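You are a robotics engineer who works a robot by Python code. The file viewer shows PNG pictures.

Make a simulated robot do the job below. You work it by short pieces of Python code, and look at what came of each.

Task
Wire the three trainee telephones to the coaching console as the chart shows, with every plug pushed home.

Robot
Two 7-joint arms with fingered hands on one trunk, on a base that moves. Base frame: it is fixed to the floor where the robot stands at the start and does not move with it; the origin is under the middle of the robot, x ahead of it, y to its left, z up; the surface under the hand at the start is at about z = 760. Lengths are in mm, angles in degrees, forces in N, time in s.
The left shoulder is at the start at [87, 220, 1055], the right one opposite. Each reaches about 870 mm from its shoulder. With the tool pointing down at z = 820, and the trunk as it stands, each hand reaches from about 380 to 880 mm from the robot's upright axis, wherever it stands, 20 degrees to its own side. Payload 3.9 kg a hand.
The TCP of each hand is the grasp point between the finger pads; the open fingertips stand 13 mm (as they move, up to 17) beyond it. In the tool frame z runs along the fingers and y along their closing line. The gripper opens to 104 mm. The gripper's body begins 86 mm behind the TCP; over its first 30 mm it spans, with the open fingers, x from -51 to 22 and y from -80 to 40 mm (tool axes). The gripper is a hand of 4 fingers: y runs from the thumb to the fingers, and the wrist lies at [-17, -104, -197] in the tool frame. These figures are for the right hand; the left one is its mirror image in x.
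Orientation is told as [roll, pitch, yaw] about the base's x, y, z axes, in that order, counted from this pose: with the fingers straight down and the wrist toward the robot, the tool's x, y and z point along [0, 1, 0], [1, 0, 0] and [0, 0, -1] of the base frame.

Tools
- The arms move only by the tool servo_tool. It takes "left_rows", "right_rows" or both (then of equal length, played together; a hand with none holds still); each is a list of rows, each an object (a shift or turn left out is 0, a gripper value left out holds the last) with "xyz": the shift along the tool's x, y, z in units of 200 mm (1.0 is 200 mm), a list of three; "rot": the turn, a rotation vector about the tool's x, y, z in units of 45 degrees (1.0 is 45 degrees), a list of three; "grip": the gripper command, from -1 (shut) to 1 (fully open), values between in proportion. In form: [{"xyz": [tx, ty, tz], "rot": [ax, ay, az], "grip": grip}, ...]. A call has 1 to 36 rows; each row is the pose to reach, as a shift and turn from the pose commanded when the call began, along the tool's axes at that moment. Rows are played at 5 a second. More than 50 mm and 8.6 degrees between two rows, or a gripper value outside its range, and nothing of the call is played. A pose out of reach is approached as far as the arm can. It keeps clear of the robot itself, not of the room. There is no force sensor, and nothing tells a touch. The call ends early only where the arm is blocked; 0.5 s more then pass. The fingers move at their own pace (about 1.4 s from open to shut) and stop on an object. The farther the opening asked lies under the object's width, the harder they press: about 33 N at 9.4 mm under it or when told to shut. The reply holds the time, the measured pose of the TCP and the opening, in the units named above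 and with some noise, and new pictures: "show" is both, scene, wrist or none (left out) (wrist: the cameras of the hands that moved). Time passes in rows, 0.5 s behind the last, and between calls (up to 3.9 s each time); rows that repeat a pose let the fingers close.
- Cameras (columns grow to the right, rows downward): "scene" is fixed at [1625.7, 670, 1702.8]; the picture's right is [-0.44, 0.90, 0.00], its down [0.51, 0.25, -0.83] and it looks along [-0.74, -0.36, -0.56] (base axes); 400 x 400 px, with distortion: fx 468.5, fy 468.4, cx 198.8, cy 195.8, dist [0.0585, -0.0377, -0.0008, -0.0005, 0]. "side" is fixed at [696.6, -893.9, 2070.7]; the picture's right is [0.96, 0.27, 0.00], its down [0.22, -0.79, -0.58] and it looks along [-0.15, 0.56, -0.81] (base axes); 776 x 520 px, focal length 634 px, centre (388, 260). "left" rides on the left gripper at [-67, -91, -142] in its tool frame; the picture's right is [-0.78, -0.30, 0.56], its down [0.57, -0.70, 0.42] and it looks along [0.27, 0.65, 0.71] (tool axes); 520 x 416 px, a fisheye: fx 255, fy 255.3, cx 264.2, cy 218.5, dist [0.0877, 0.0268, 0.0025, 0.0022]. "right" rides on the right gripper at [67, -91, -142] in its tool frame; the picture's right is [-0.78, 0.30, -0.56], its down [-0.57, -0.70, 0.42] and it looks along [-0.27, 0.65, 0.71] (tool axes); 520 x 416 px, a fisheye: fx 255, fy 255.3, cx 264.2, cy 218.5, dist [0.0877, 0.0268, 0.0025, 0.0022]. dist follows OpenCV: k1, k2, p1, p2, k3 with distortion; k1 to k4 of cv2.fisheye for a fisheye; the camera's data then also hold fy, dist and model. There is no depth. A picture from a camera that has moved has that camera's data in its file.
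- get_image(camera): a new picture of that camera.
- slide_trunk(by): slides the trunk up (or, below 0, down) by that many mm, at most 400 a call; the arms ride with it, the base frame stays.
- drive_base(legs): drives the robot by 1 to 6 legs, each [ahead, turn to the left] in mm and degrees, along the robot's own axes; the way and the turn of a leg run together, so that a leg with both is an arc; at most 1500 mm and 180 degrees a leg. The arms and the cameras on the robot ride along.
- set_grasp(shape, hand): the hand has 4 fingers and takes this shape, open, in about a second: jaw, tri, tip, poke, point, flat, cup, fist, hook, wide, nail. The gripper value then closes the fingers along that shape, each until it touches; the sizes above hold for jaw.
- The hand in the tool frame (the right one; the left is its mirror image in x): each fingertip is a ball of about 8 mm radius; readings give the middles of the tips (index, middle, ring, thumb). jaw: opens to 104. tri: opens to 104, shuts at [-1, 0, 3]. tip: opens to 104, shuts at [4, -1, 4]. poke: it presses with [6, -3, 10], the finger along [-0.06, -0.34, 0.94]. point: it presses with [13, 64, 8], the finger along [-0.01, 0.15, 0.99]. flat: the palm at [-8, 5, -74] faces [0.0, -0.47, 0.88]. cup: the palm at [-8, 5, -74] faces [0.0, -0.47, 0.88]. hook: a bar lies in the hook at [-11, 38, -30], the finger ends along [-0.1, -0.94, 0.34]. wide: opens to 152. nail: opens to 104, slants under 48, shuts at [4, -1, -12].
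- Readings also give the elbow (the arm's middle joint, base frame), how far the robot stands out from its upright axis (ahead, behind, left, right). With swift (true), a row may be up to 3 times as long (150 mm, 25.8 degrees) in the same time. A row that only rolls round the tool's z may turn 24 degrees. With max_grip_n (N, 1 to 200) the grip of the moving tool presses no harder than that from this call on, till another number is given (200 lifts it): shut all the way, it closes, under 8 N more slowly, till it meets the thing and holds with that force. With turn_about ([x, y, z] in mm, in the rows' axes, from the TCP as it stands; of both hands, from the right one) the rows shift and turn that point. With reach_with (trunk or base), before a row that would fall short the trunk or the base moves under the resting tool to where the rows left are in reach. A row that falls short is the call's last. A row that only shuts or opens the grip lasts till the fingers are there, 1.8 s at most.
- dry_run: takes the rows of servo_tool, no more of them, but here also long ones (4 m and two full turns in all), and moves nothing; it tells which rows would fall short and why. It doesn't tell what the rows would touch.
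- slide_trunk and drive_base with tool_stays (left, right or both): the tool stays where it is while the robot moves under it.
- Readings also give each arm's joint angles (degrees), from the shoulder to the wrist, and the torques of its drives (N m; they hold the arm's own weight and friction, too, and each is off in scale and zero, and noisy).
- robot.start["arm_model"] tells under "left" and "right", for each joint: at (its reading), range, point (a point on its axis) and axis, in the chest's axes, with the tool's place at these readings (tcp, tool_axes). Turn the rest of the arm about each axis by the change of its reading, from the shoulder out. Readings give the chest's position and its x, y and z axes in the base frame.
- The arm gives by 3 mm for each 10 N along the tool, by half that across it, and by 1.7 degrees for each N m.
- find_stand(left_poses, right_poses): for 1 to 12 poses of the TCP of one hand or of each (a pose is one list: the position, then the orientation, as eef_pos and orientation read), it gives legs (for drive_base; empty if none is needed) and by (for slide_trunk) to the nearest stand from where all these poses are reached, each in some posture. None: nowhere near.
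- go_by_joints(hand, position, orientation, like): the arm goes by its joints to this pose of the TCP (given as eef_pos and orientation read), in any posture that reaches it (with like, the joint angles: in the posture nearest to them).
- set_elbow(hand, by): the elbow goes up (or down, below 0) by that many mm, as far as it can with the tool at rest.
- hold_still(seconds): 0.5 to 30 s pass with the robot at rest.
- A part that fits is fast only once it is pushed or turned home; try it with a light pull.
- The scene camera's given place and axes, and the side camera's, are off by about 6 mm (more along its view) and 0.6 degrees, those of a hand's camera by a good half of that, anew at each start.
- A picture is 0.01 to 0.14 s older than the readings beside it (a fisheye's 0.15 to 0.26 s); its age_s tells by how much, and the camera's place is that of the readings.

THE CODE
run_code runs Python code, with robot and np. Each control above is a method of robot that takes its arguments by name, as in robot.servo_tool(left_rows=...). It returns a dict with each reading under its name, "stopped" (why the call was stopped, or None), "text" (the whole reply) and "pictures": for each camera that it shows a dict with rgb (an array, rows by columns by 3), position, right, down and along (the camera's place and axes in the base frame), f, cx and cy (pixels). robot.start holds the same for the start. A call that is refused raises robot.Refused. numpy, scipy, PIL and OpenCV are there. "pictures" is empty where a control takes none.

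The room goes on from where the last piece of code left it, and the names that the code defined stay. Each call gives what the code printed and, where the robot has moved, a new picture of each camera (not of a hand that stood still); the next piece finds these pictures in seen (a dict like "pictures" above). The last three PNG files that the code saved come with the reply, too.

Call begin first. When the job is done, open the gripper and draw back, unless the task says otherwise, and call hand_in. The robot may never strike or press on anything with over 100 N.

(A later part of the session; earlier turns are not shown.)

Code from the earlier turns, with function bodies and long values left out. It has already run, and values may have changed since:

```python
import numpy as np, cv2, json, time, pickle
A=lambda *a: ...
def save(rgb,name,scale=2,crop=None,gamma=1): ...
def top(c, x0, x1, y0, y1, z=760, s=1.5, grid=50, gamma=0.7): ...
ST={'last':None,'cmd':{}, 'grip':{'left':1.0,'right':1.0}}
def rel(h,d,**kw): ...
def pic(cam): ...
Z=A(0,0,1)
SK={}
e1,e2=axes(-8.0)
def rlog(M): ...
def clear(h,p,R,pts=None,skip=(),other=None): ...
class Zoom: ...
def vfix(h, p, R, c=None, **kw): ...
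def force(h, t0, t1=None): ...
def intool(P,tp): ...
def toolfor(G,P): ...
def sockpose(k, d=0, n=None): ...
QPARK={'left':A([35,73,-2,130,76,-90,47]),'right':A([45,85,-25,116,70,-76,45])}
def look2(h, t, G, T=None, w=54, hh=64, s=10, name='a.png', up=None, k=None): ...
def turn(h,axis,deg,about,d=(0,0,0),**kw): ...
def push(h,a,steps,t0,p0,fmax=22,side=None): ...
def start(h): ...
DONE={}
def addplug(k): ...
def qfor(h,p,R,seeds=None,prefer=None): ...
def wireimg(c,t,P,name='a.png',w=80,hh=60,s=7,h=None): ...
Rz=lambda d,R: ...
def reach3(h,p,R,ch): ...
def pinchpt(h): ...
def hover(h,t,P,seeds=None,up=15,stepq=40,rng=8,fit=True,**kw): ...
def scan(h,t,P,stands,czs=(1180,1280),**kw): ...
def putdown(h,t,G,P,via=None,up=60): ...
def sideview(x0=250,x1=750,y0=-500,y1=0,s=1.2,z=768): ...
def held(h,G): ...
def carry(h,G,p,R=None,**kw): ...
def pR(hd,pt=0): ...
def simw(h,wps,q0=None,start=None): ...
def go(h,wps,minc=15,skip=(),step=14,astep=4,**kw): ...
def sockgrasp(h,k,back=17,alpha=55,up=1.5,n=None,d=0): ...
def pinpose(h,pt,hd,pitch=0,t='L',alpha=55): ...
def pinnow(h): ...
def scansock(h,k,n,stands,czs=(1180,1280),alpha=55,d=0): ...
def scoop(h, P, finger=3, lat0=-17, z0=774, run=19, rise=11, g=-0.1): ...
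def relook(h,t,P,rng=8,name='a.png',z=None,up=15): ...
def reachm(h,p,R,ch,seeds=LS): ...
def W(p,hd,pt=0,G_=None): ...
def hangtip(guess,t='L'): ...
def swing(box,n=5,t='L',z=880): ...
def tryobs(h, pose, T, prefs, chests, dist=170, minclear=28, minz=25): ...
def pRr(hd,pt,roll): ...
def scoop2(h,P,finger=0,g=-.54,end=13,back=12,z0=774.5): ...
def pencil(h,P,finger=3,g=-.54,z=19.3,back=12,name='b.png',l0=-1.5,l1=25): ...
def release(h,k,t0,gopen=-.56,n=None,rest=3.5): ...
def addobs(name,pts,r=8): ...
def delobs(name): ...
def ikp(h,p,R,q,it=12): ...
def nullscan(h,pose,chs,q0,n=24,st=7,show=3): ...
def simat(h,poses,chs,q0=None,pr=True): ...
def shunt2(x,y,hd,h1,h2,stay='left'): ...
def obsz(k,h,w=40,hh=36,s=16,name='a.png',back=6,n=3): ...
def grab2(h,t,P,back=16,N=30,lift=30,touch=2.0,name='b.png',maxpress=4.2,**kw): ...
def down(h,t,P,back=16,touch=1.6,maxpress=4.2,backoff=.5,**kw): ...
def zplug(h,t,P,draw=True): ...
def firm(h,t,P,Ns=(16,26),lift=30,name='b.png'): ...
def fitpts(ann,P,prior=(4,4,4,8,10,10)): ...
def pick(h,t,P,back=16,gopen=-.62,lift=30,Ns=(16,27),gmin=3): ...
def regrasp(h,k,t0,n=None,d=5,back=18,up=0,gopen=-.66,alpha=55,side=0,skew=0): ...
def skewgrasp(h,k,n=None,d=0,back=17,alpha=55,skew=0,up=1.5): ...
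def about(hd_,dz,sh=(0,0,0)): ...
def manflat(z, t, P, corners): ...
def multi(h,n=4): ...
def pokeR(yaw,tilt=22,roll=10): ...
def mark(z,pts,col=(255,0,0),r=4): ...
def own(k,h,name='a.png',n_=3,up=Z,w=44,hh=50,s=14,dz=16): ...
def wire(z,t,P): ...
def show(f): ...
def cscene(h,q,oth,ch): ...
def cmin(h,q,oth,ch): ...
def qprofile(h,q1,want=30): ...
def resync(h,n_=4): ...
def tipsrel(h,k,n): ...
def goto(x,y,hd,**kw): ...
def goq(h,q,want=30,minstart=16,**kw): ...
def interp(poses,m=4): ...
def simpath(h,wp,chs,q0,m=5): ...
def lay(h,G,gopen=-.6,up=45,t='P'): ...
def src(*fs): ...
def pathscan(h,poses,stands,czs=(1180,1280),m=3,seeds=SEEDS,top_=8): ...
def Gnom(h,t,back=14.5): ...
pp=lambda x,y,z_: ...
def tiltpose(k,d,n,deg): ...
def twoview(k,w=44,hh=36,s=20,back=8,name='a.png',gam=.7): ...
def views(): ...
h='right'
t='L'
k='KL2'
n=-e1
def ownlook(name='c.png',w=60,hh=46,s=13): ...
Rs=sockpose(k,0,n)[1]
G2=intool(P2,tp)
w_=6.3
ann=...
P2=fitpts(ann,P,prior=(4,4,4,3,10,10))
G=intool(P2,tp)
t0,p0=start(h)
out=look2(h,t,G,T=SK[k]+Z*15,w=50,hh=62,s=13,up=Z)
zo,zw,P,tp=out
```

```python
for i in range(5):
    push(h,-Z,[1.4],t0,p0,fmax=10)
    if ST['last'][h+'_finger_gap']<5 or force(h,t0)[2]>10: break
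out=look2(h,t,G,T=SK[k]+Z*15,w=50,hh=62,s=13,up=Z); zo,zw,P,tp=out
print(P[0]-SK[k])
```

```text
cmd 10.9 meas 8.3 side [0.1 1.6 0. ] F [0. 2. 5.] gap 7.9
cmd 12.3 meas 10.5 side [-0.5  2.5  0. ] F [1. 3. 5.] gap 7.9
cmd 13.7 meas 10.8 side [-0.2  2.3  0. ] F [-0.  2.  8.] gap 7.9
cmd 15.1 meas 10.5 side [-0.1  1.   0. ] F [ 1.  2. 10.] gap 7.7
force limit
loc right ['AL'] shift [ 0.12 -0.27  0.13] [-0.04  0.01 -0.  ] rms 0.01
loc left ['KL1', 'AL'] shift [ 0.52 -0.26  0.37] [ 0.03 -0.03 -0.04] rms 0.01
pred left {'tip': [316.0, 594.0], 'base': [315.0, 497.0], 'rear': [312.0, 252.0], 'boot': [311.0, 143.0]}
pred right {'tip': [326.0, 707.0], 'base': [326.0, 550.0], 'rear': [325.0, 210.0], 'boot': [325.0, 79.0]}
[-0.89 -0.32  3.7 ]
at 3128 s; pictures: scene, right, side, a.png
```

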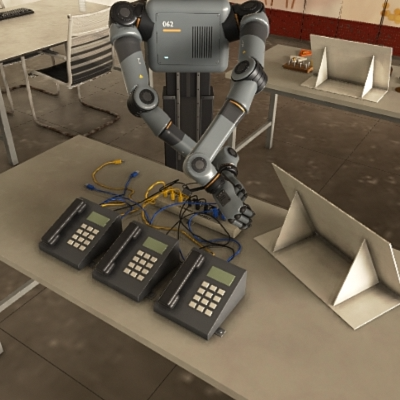

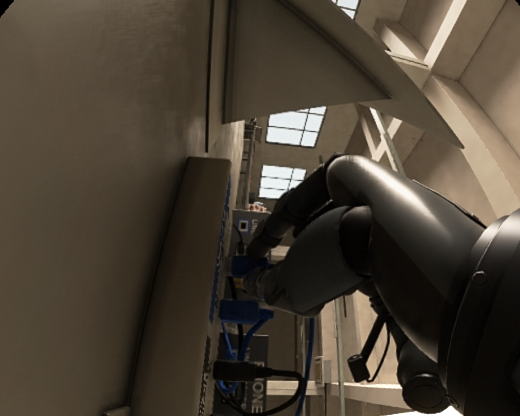

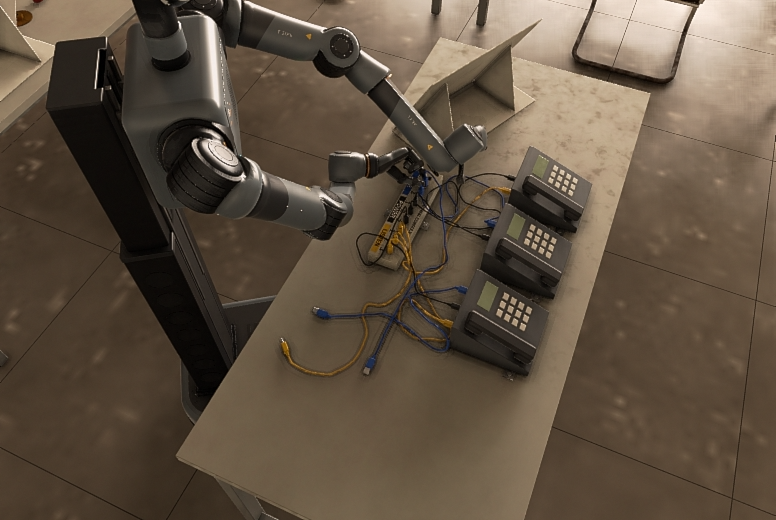

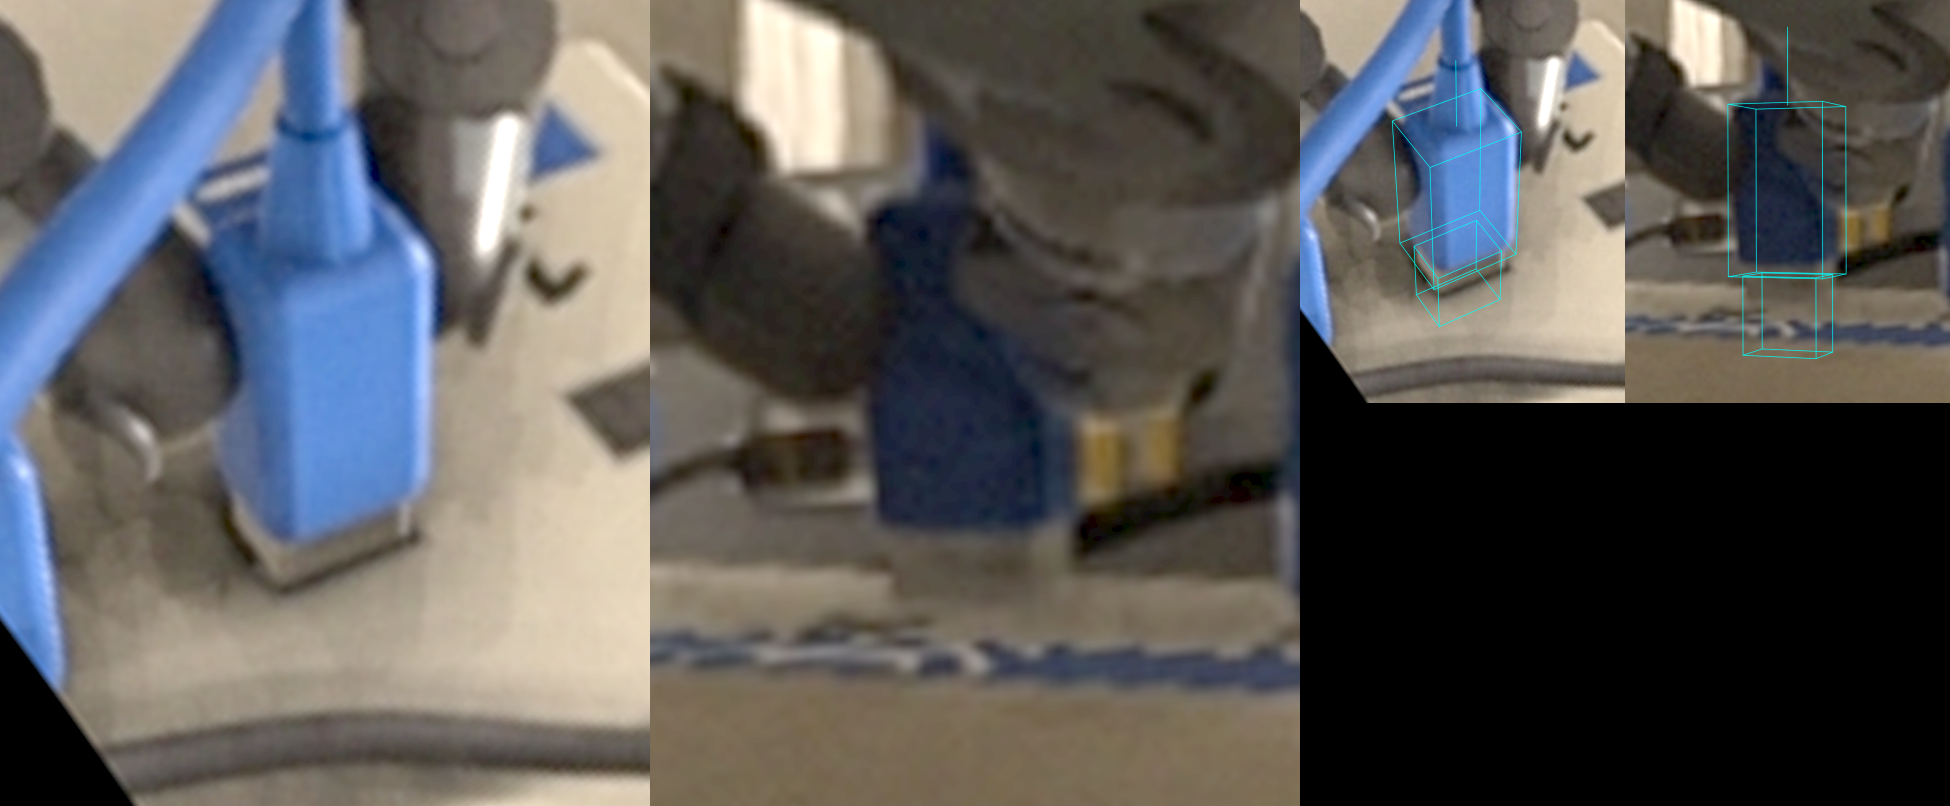

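```python
rel(h,-e2*.4,quiet=True,hold=1)
for i in range(6):
    push(h,-Z,[1.4],t0,p0,fmax=17)
    if ST['last'][h+'_finger_gap']<5 or force(h,t0)[2]>17: break
out=look2(h,t,G,T=SK[k]+Z*15,w=50,hh=62,s=13,up=Z); zo,zw,P,tp=out
print(P[0]-SK[k])
```

```text
cmd 16.5 meas 12.7 side [-0.8  0.4  0. ] F [-0.  2. 13.] gap 7.8
cmd 17.9 meas 13.2 side [-1.2  0.4  0. ] F [ 1.  2. 16.] gap 7.8
cmd 19.3 meas 13.2 side [-1.6  1.3  0. ] F [ 1.  2. 19.] gap 7.8
force limit
loc right ['AL'] shift [-0.14  0.33  0.22] [0.05 0.04 0.  ] rms 0.01
loc left ['KL1', 'AL'] shift [-0.17 -0.35  0.63] [-0.01 -0.02 -0.02] rms 0.01
pred left {'tip': [325.0, 609.0], 'base': [323.0, 513.0], 'rear': [321.0, 273.0], 'boot': [319.0, 166.0]}
pred right {'tip': [320.0, 733.0], 'base': [320.0, 577.0], 'rear': [319.0, 238.0], 'boot': [319.0, 107.0]}
[-0.5   0.26  1.63]
at 3131 s; pictures: scene, side, a.png
```

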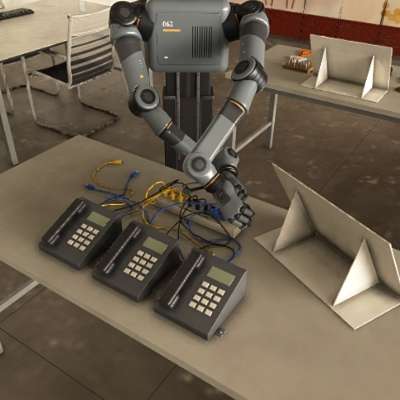

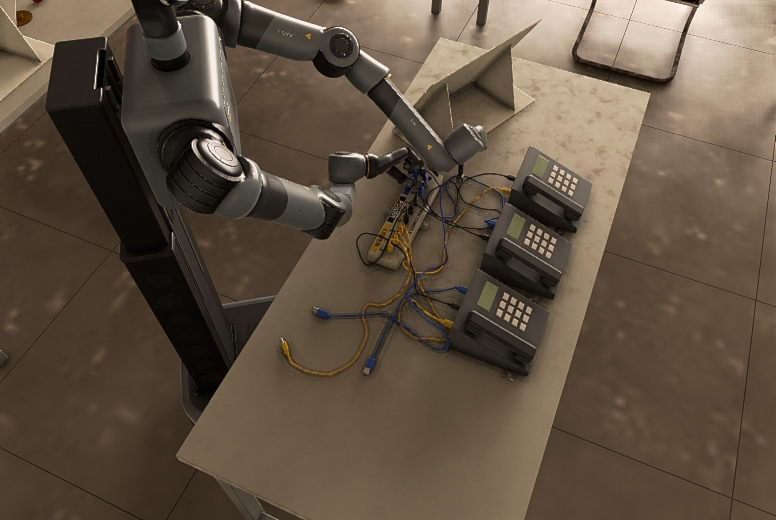

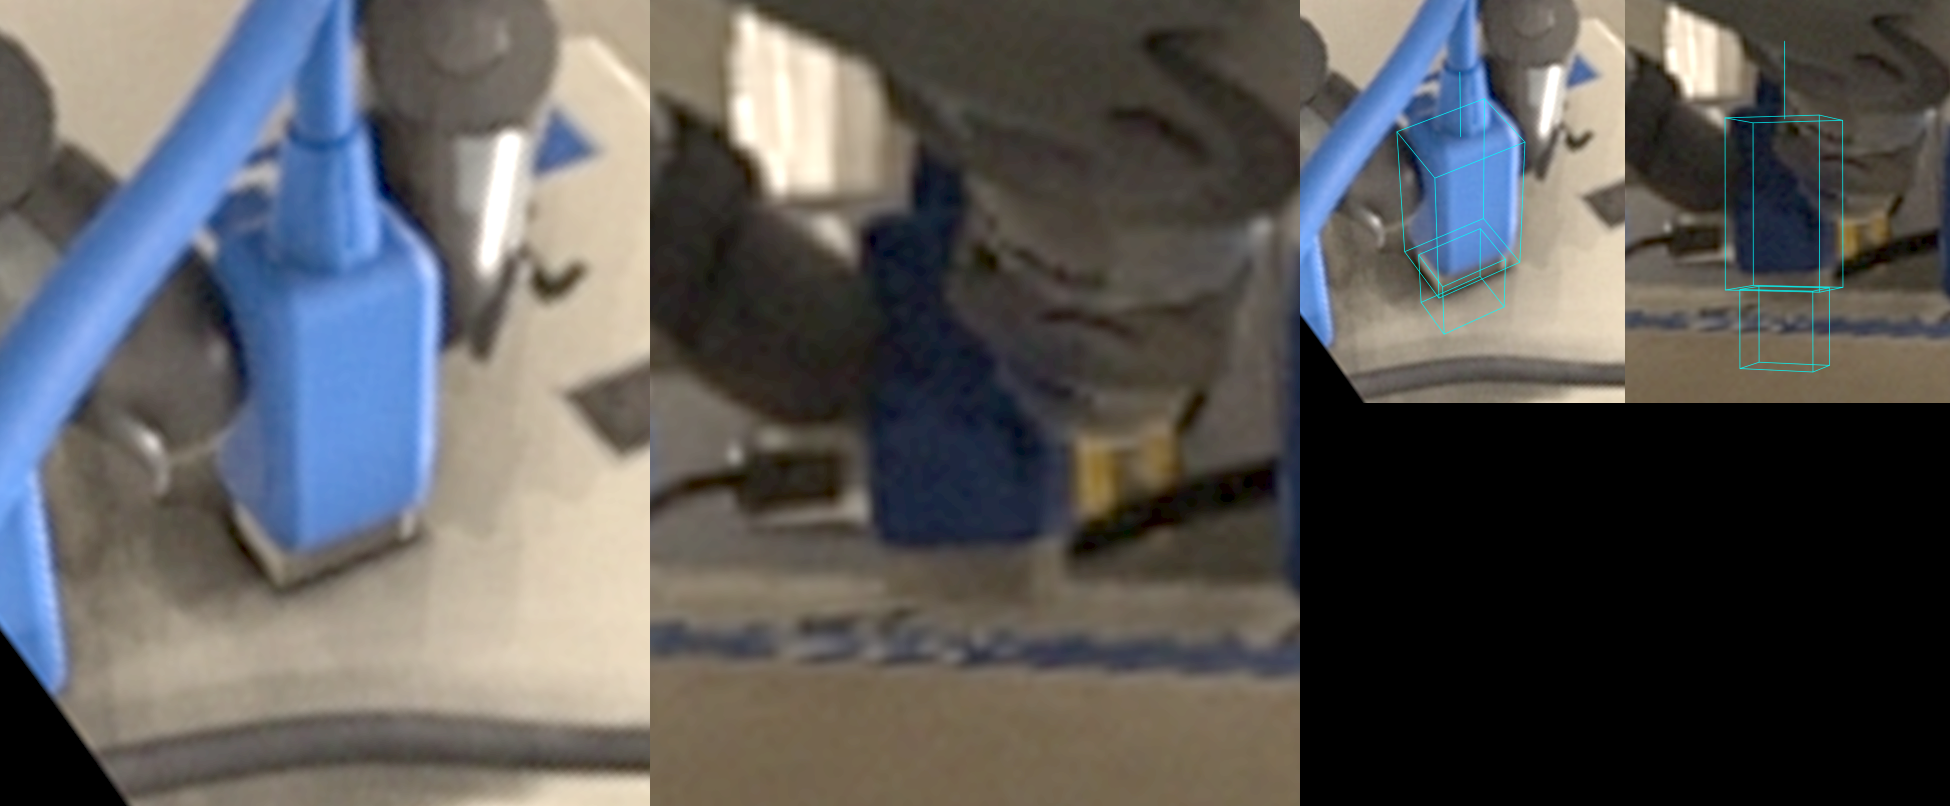

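```python
for d_ in (-e2*.6,-e2*.6):
    rel(h,d_,quiet=True,hold=2); print(force(h,t0),ST['last'][h+'_finger_gap'])
if force(h,t0)[2]>15: push(h,-Z,[1.0],t0,p0,fmax=22)
out=look2(h,t,G,T=SK[k]+Z*15,w=50,hh=62,s=13,up=Z); zo,zw,P,tp=out
print(P[0]-SK[k])
```

```text
[ 0.85  1.75 18.65] 7.9
[ 0.25  1.66 12.91] 7.9
loc right ['AL'] shift [ 0.19 -0.42  0.39] [-0.07  0.05 -0.01] rms 0.01
loc left ['KL1', 'AL'] shift [-0.19 -0.34  0.72] [-0.01 -0.02 -0.02] rms 0.01
pred left {'tip': [307.0, 630.0], 'base': [306.0, 537.0], 'rear': [302.0, 301.0], 'boot': [300.0, 196.0]}
pred right {'tip': [337.0, 764.0], 'base': [337.0, 606.0], 'rear': [337.0, 266.0], 'boot': [337.0, 135.0]}
[-0.9  -1.23 -0.58]
at 3133 s; pictures: scene, side, a.png
```

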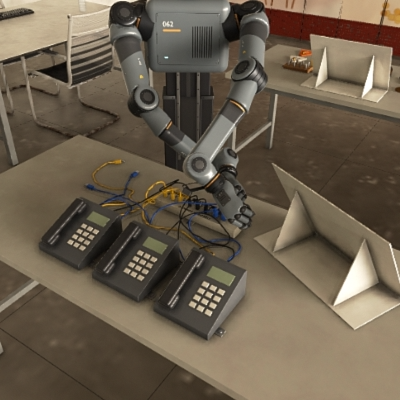

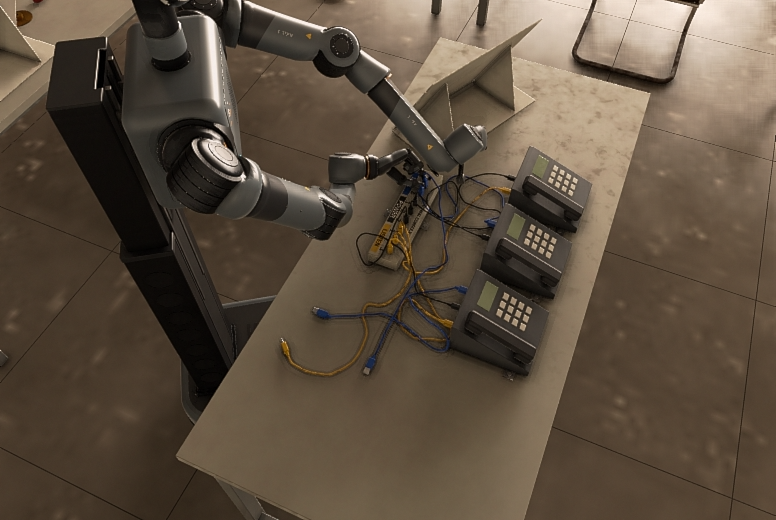

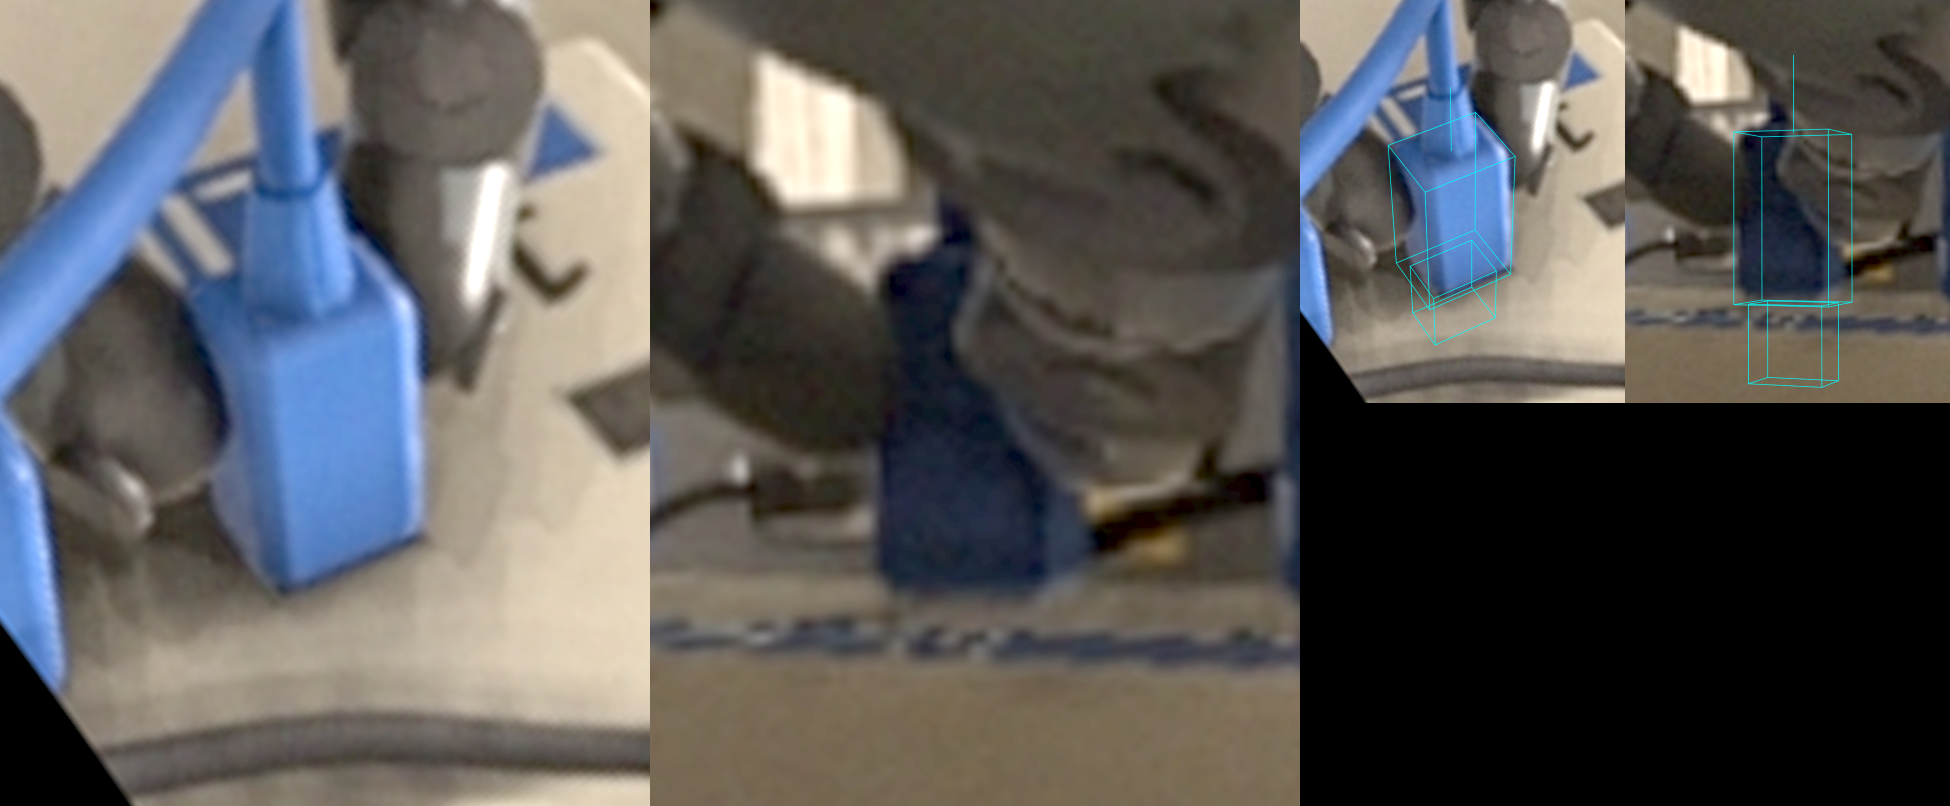

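```python
rel(h,e2*.4,quiet=True,hold=1)
push(h,-Z,[1.2,1.2,1.2,1.2],t0,p0,fmax=18)
out=look2(h,t,G,T=SK[k]+Z*15,w=50,hh=62,s=13,up=Z); zo,zw,P,tp=out
print(P[0]-SK[k])
```

```text
cmd 20.5 meas 16.1 side [-1.1  0.   0. ] F [ 1.  3. 15.] gap 7.9
cmd 21.7 meas 16.1 side [-1.   0.1  0. ] F [ 1.  3. 18.] gap 7.9
cmd 22.9 meas 16.6 side [-1.3  0.4  0. ] F [ 2.  3. 20.] gap 7.9
force limit
loc right ['AL'] shift [ 0.28 -0.64  0.06] [-0.1   0.   -0.01] rms 0.01
loc left ['KL1', 'AL'] shift [-0.21 -0.32  0.67] [-0.01 -0.02 -0.01] rms 0.01
pred left {'tip': [310.0, 636.0], 'base': [308.0, 543.0], 'rear': [303.0, 310.0], 'boot': [301.0, 205.0]}
pred right {'tip': [333.0, 779.0], 'base': [333.0, 621.0], 'rear': [333.0, 280.0], 'boot': [333.0, 150.0]}
[-1.05 -0.93 -1.71]
at 3136 s; pictures: scene, side, a.png
```

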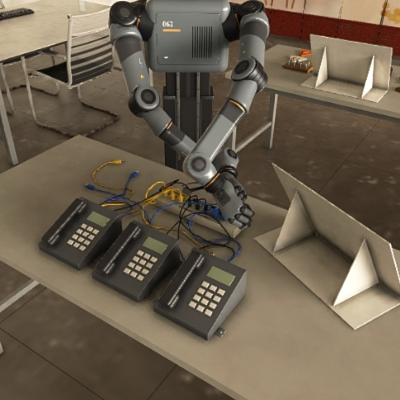

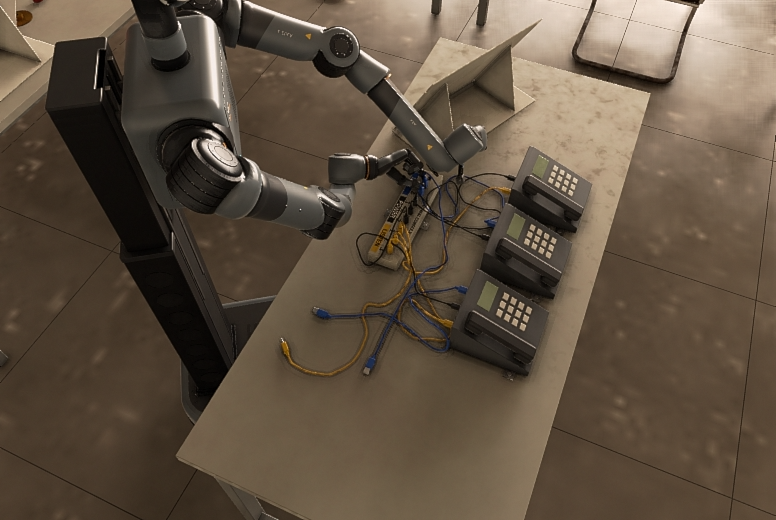

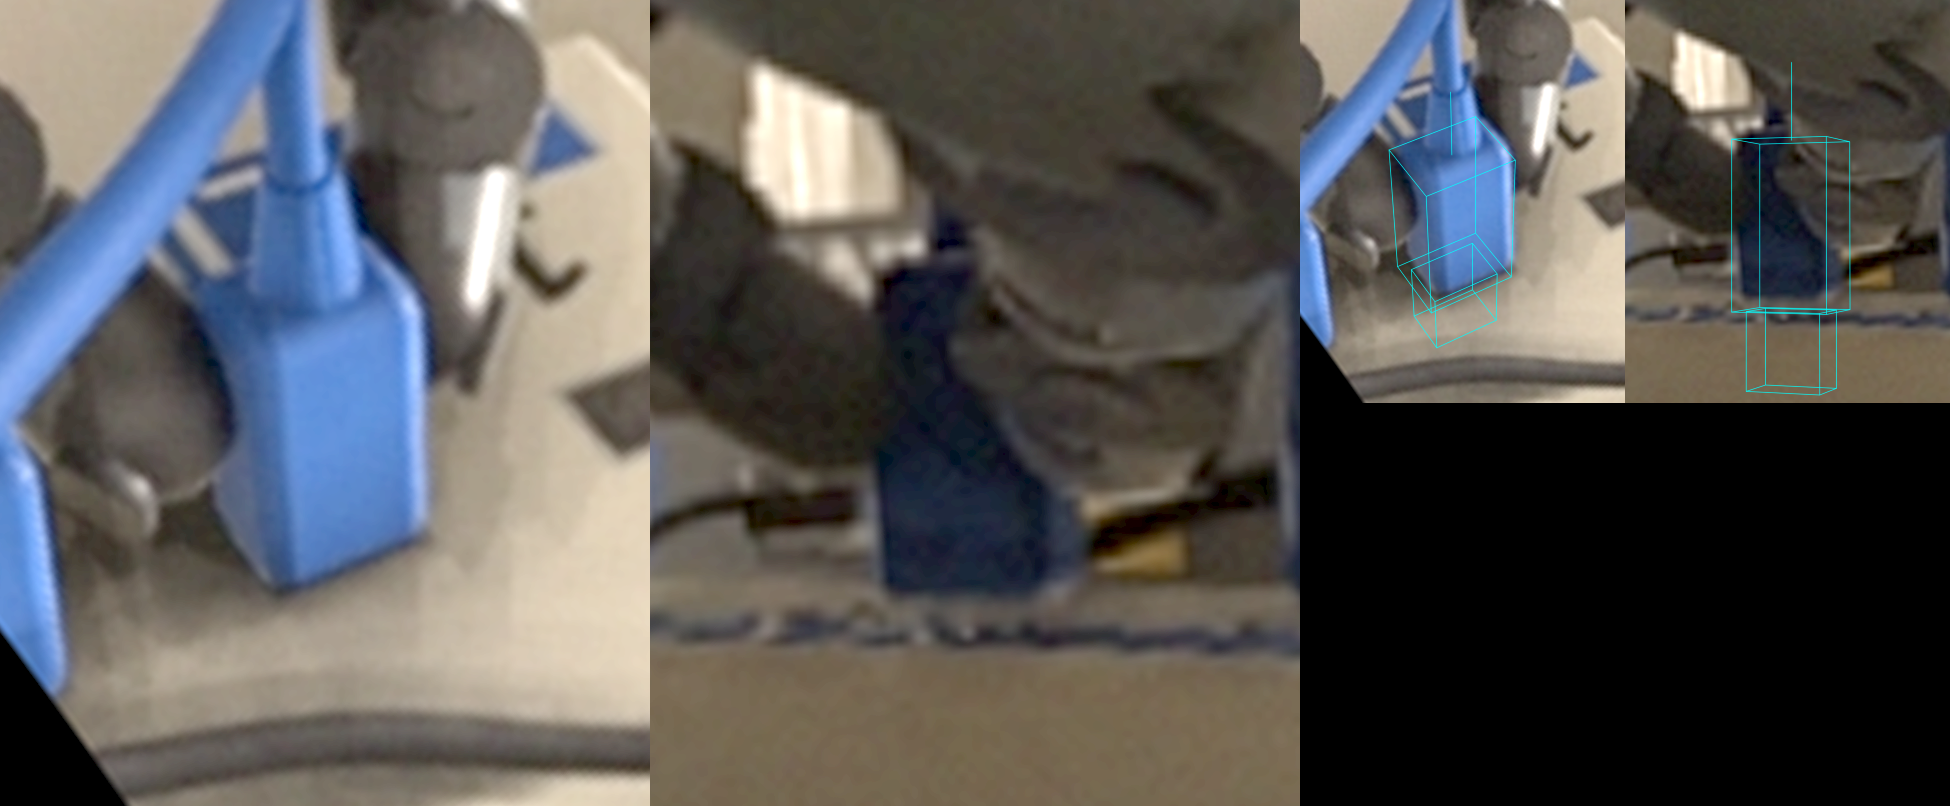

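```python
release(h,k,t0,gopen=-.68); print(force(h,t0)); tipsrel(h,k,n)
rel(h,e2*1.0,quiet=True,hold=1); print(force(h,t0))
out=look2(h,t,G,T=SK[k]+Z*14,w=70,hh=60,s=9,up=Z); zo,zw,P,tp=out
```

```text
F before opening [0.78 2.96 2.74]
open 18.0
[ 1.16  1.79 -0.13]
index out 16.3  y -11.5  n 5.2
thumb out 16.1  y 17.0  n 6.9
[ 0.38 -0.26  0.52]
loc right ['AL'] shift [ 0.31 -0.7   0.06] [-0.11 -0.   -0.01] rms 0.01
loc left ['KL1', 'AL'] shift [ 0.9  -1.21  0.8 ] [ 0.1  -0.03 -0.01] rms 0.01
pred left {'tip': [314.0, 425.0], 'base': [315.0, 360.0], 'rear': [315.0, 197.0], 'boot': [315.0, 124.0]}
pred right {'tip': [315.0, 514.0], 'base': [315.0, 406.0], 'rear': [314.0, 172.0], 'boot': [314.0, 82.0]}
at 3143 s; pictures: scene, right, side, a.png
```

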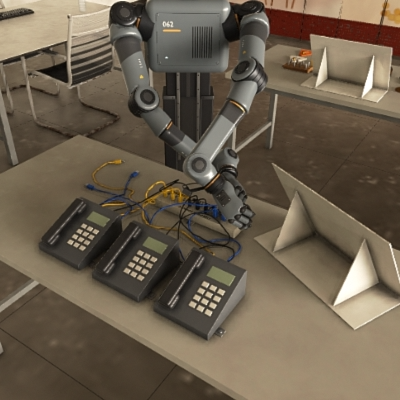

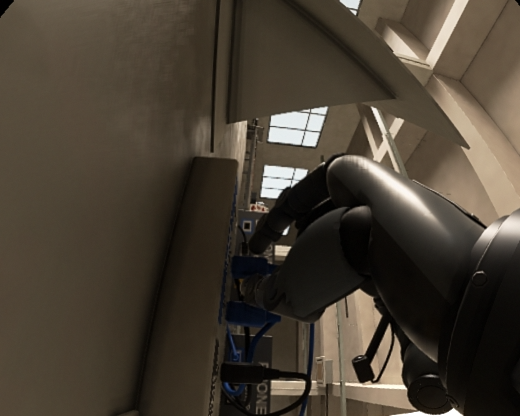

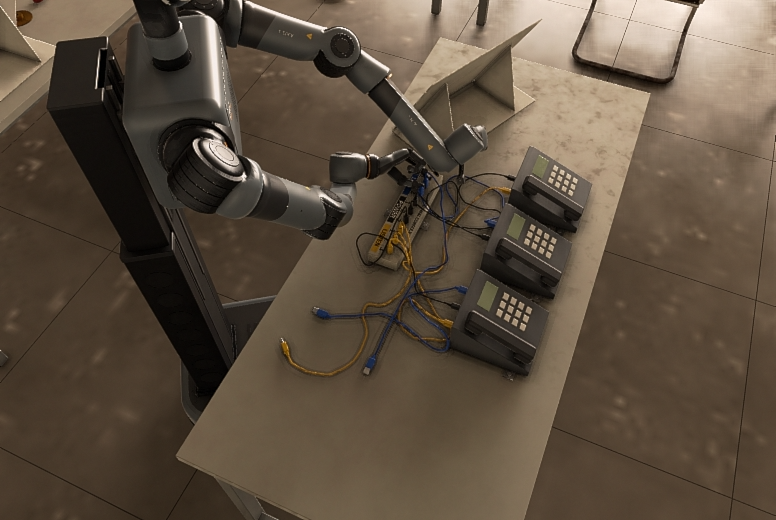

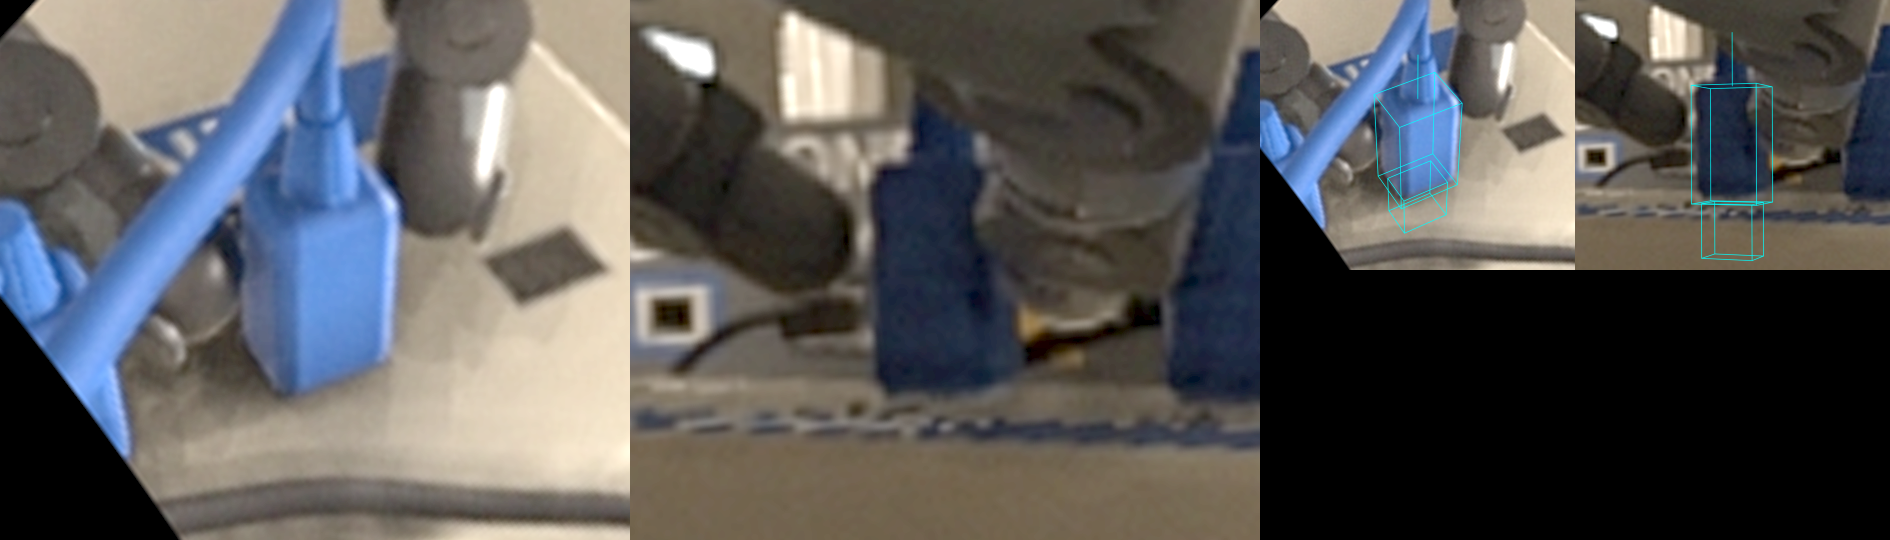

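```python
rel(h,n*6,quiet=True,step=2); print(force(h,t0))
rel(h,n*40+Z*3+e2*14,quiet=True,step=5,hold=1); print(force(h,t0))
DONE['KL2']='B3a'; addplug('KL2')
c=multi(h,4); z=Zoom(c,SK['KL3']+Z*15,w=130,h=56,s=13,up=Z)
pts=[SK[a]+Z*d_-e1*5 for a in ('KL2','KL3','KP1','KP2') for d_ in (0,25.5)]
save(mark(z,pts,r=7),'a.png',scale=1,gamma=.55)
c=multi('left',3); z=Zoom(c,SK['KL2']+Z*15,w=110,h=70,s=10,up=Z); save(z.im,'b.png',scale=1,gamma=.8)
```

```text
[0.54 1.14 0.09]
[ 1.9   1.43 -0.25]
at 3147 s; pictures: scene, right, side, a.png, b.png
```

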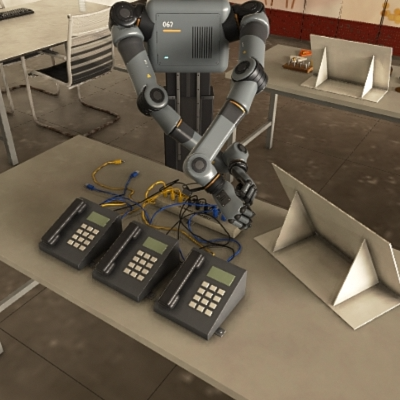

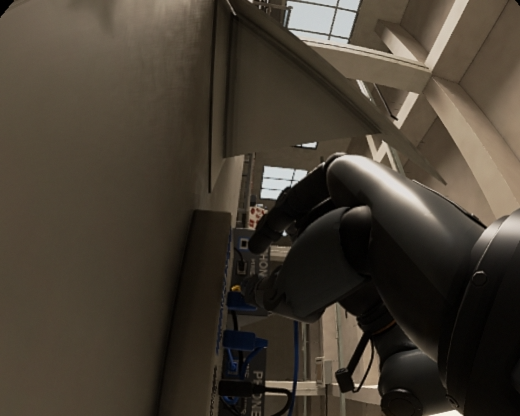

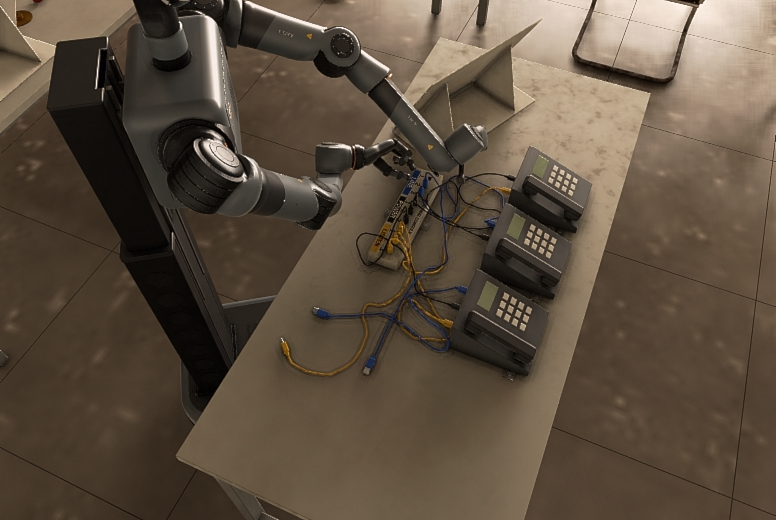

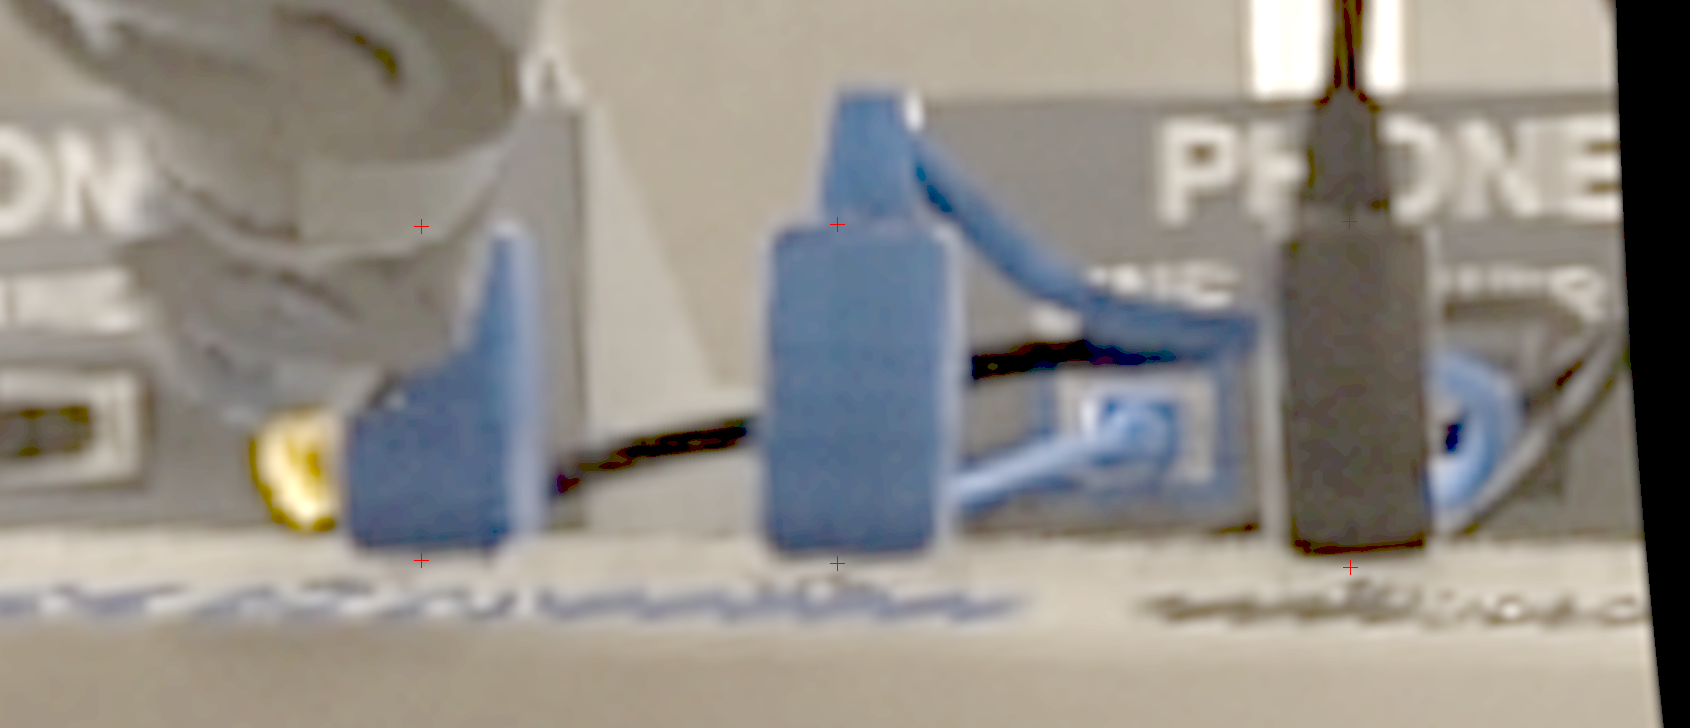

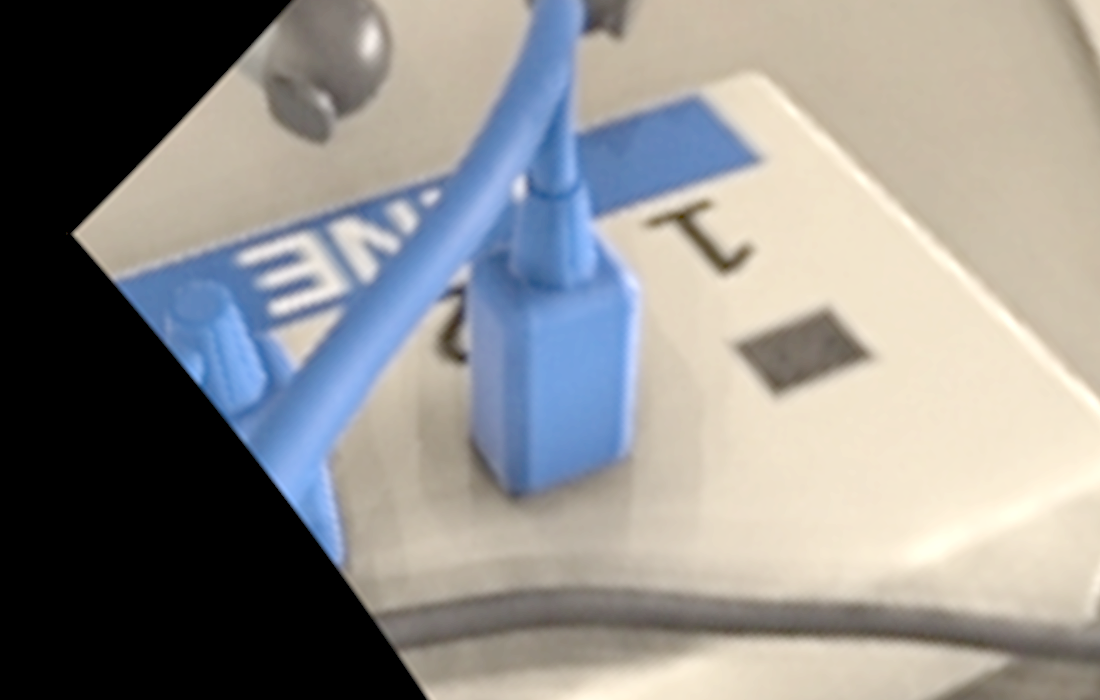

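```python
pr_,Rr_=ST['cmd']['right']; pl,Rl=ST['cmd']['left']
go('left',[(pl+Z*125,Rl)],minc=22)
go('right',[(pr_+Z*25+n*15-e2*10,Rr_),(pr_+Z*110+n*30-e2*60,Rr_)],minc=5)
goq('left',QPARK['left'],want=40); goq('right',QPARK['right'])
c=pic('side'); save(top(c,200,750,-450,330,z=767,s=1.6,grid=50),'a.png',scale=1)
```

```text
sim left err 0 margin 24 [  86.   27. -104.   69.   60.  -91.   59.] {}
left t 3149.1 pos [548.1 331.3 994.1] rpy [49.4 11.5 40.9] gap 20.6 err [1.14 1.68 0.22] [ 0.2   0.18 -0.02] 
   q [  86.2   27.  -104.2   69.    59.9  -91.8   58.5] elbow [ 267.2  265.  1280.2] stopped None
sim right err 0 margin 15 [ 33.   5. -87.  84. -46. -86.  41.] {'console': (22, 'hand5'), 'table': (32, 'hand18')}
right t 3151.6 pos [400.1 193.5 928.3] rpy [-60.  -15.9  74. ] gap 19.4 err [ 0.26  0.08 -0.41] [-0.02  0.17  0.12] 
   q [ 45.6   6.9 -97.3  85.6 -32.  -93.4  50.8] elbow [ 381.3 -176.2 1075.5] stopped None
goq guard start 60 goal 107 worst 39 z 996/1268 min 996
goq vias 3 clear 40
left t 3159.3 pos [ 391.3  320.5 1264.7] rpy [-7.4 -2.6 20. ] gap 20.6 err [-0.95 -0.74  0.79] [-0.29  0.03  0.11] 
   q [ 34.9  82.8  -4.9 130.3  81.6 -81.4  48.6] elbow [ -32.   393.6 1286.9] stopped None
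left clear {}
goq guard start 63 goal 327 worst 32 z 928/1237 min 928
goq vias 2 clear 30
right t 3166.8 pos [ 720.6 -143.3 1244.7] rpy [-0.6 -4.1 24.3] gap 19.4 err [1.04 0.2  0.21] [-0.14 -0.38 -0.15] 
   q [ 44.5  84.1 -24.2 116.   69.  -76.7  45. ] elbow [ 432.2 -475.3 1308.6] stopped None
right clear {}
at 3167 s; pictures: scene, right, left, side, a.png
```

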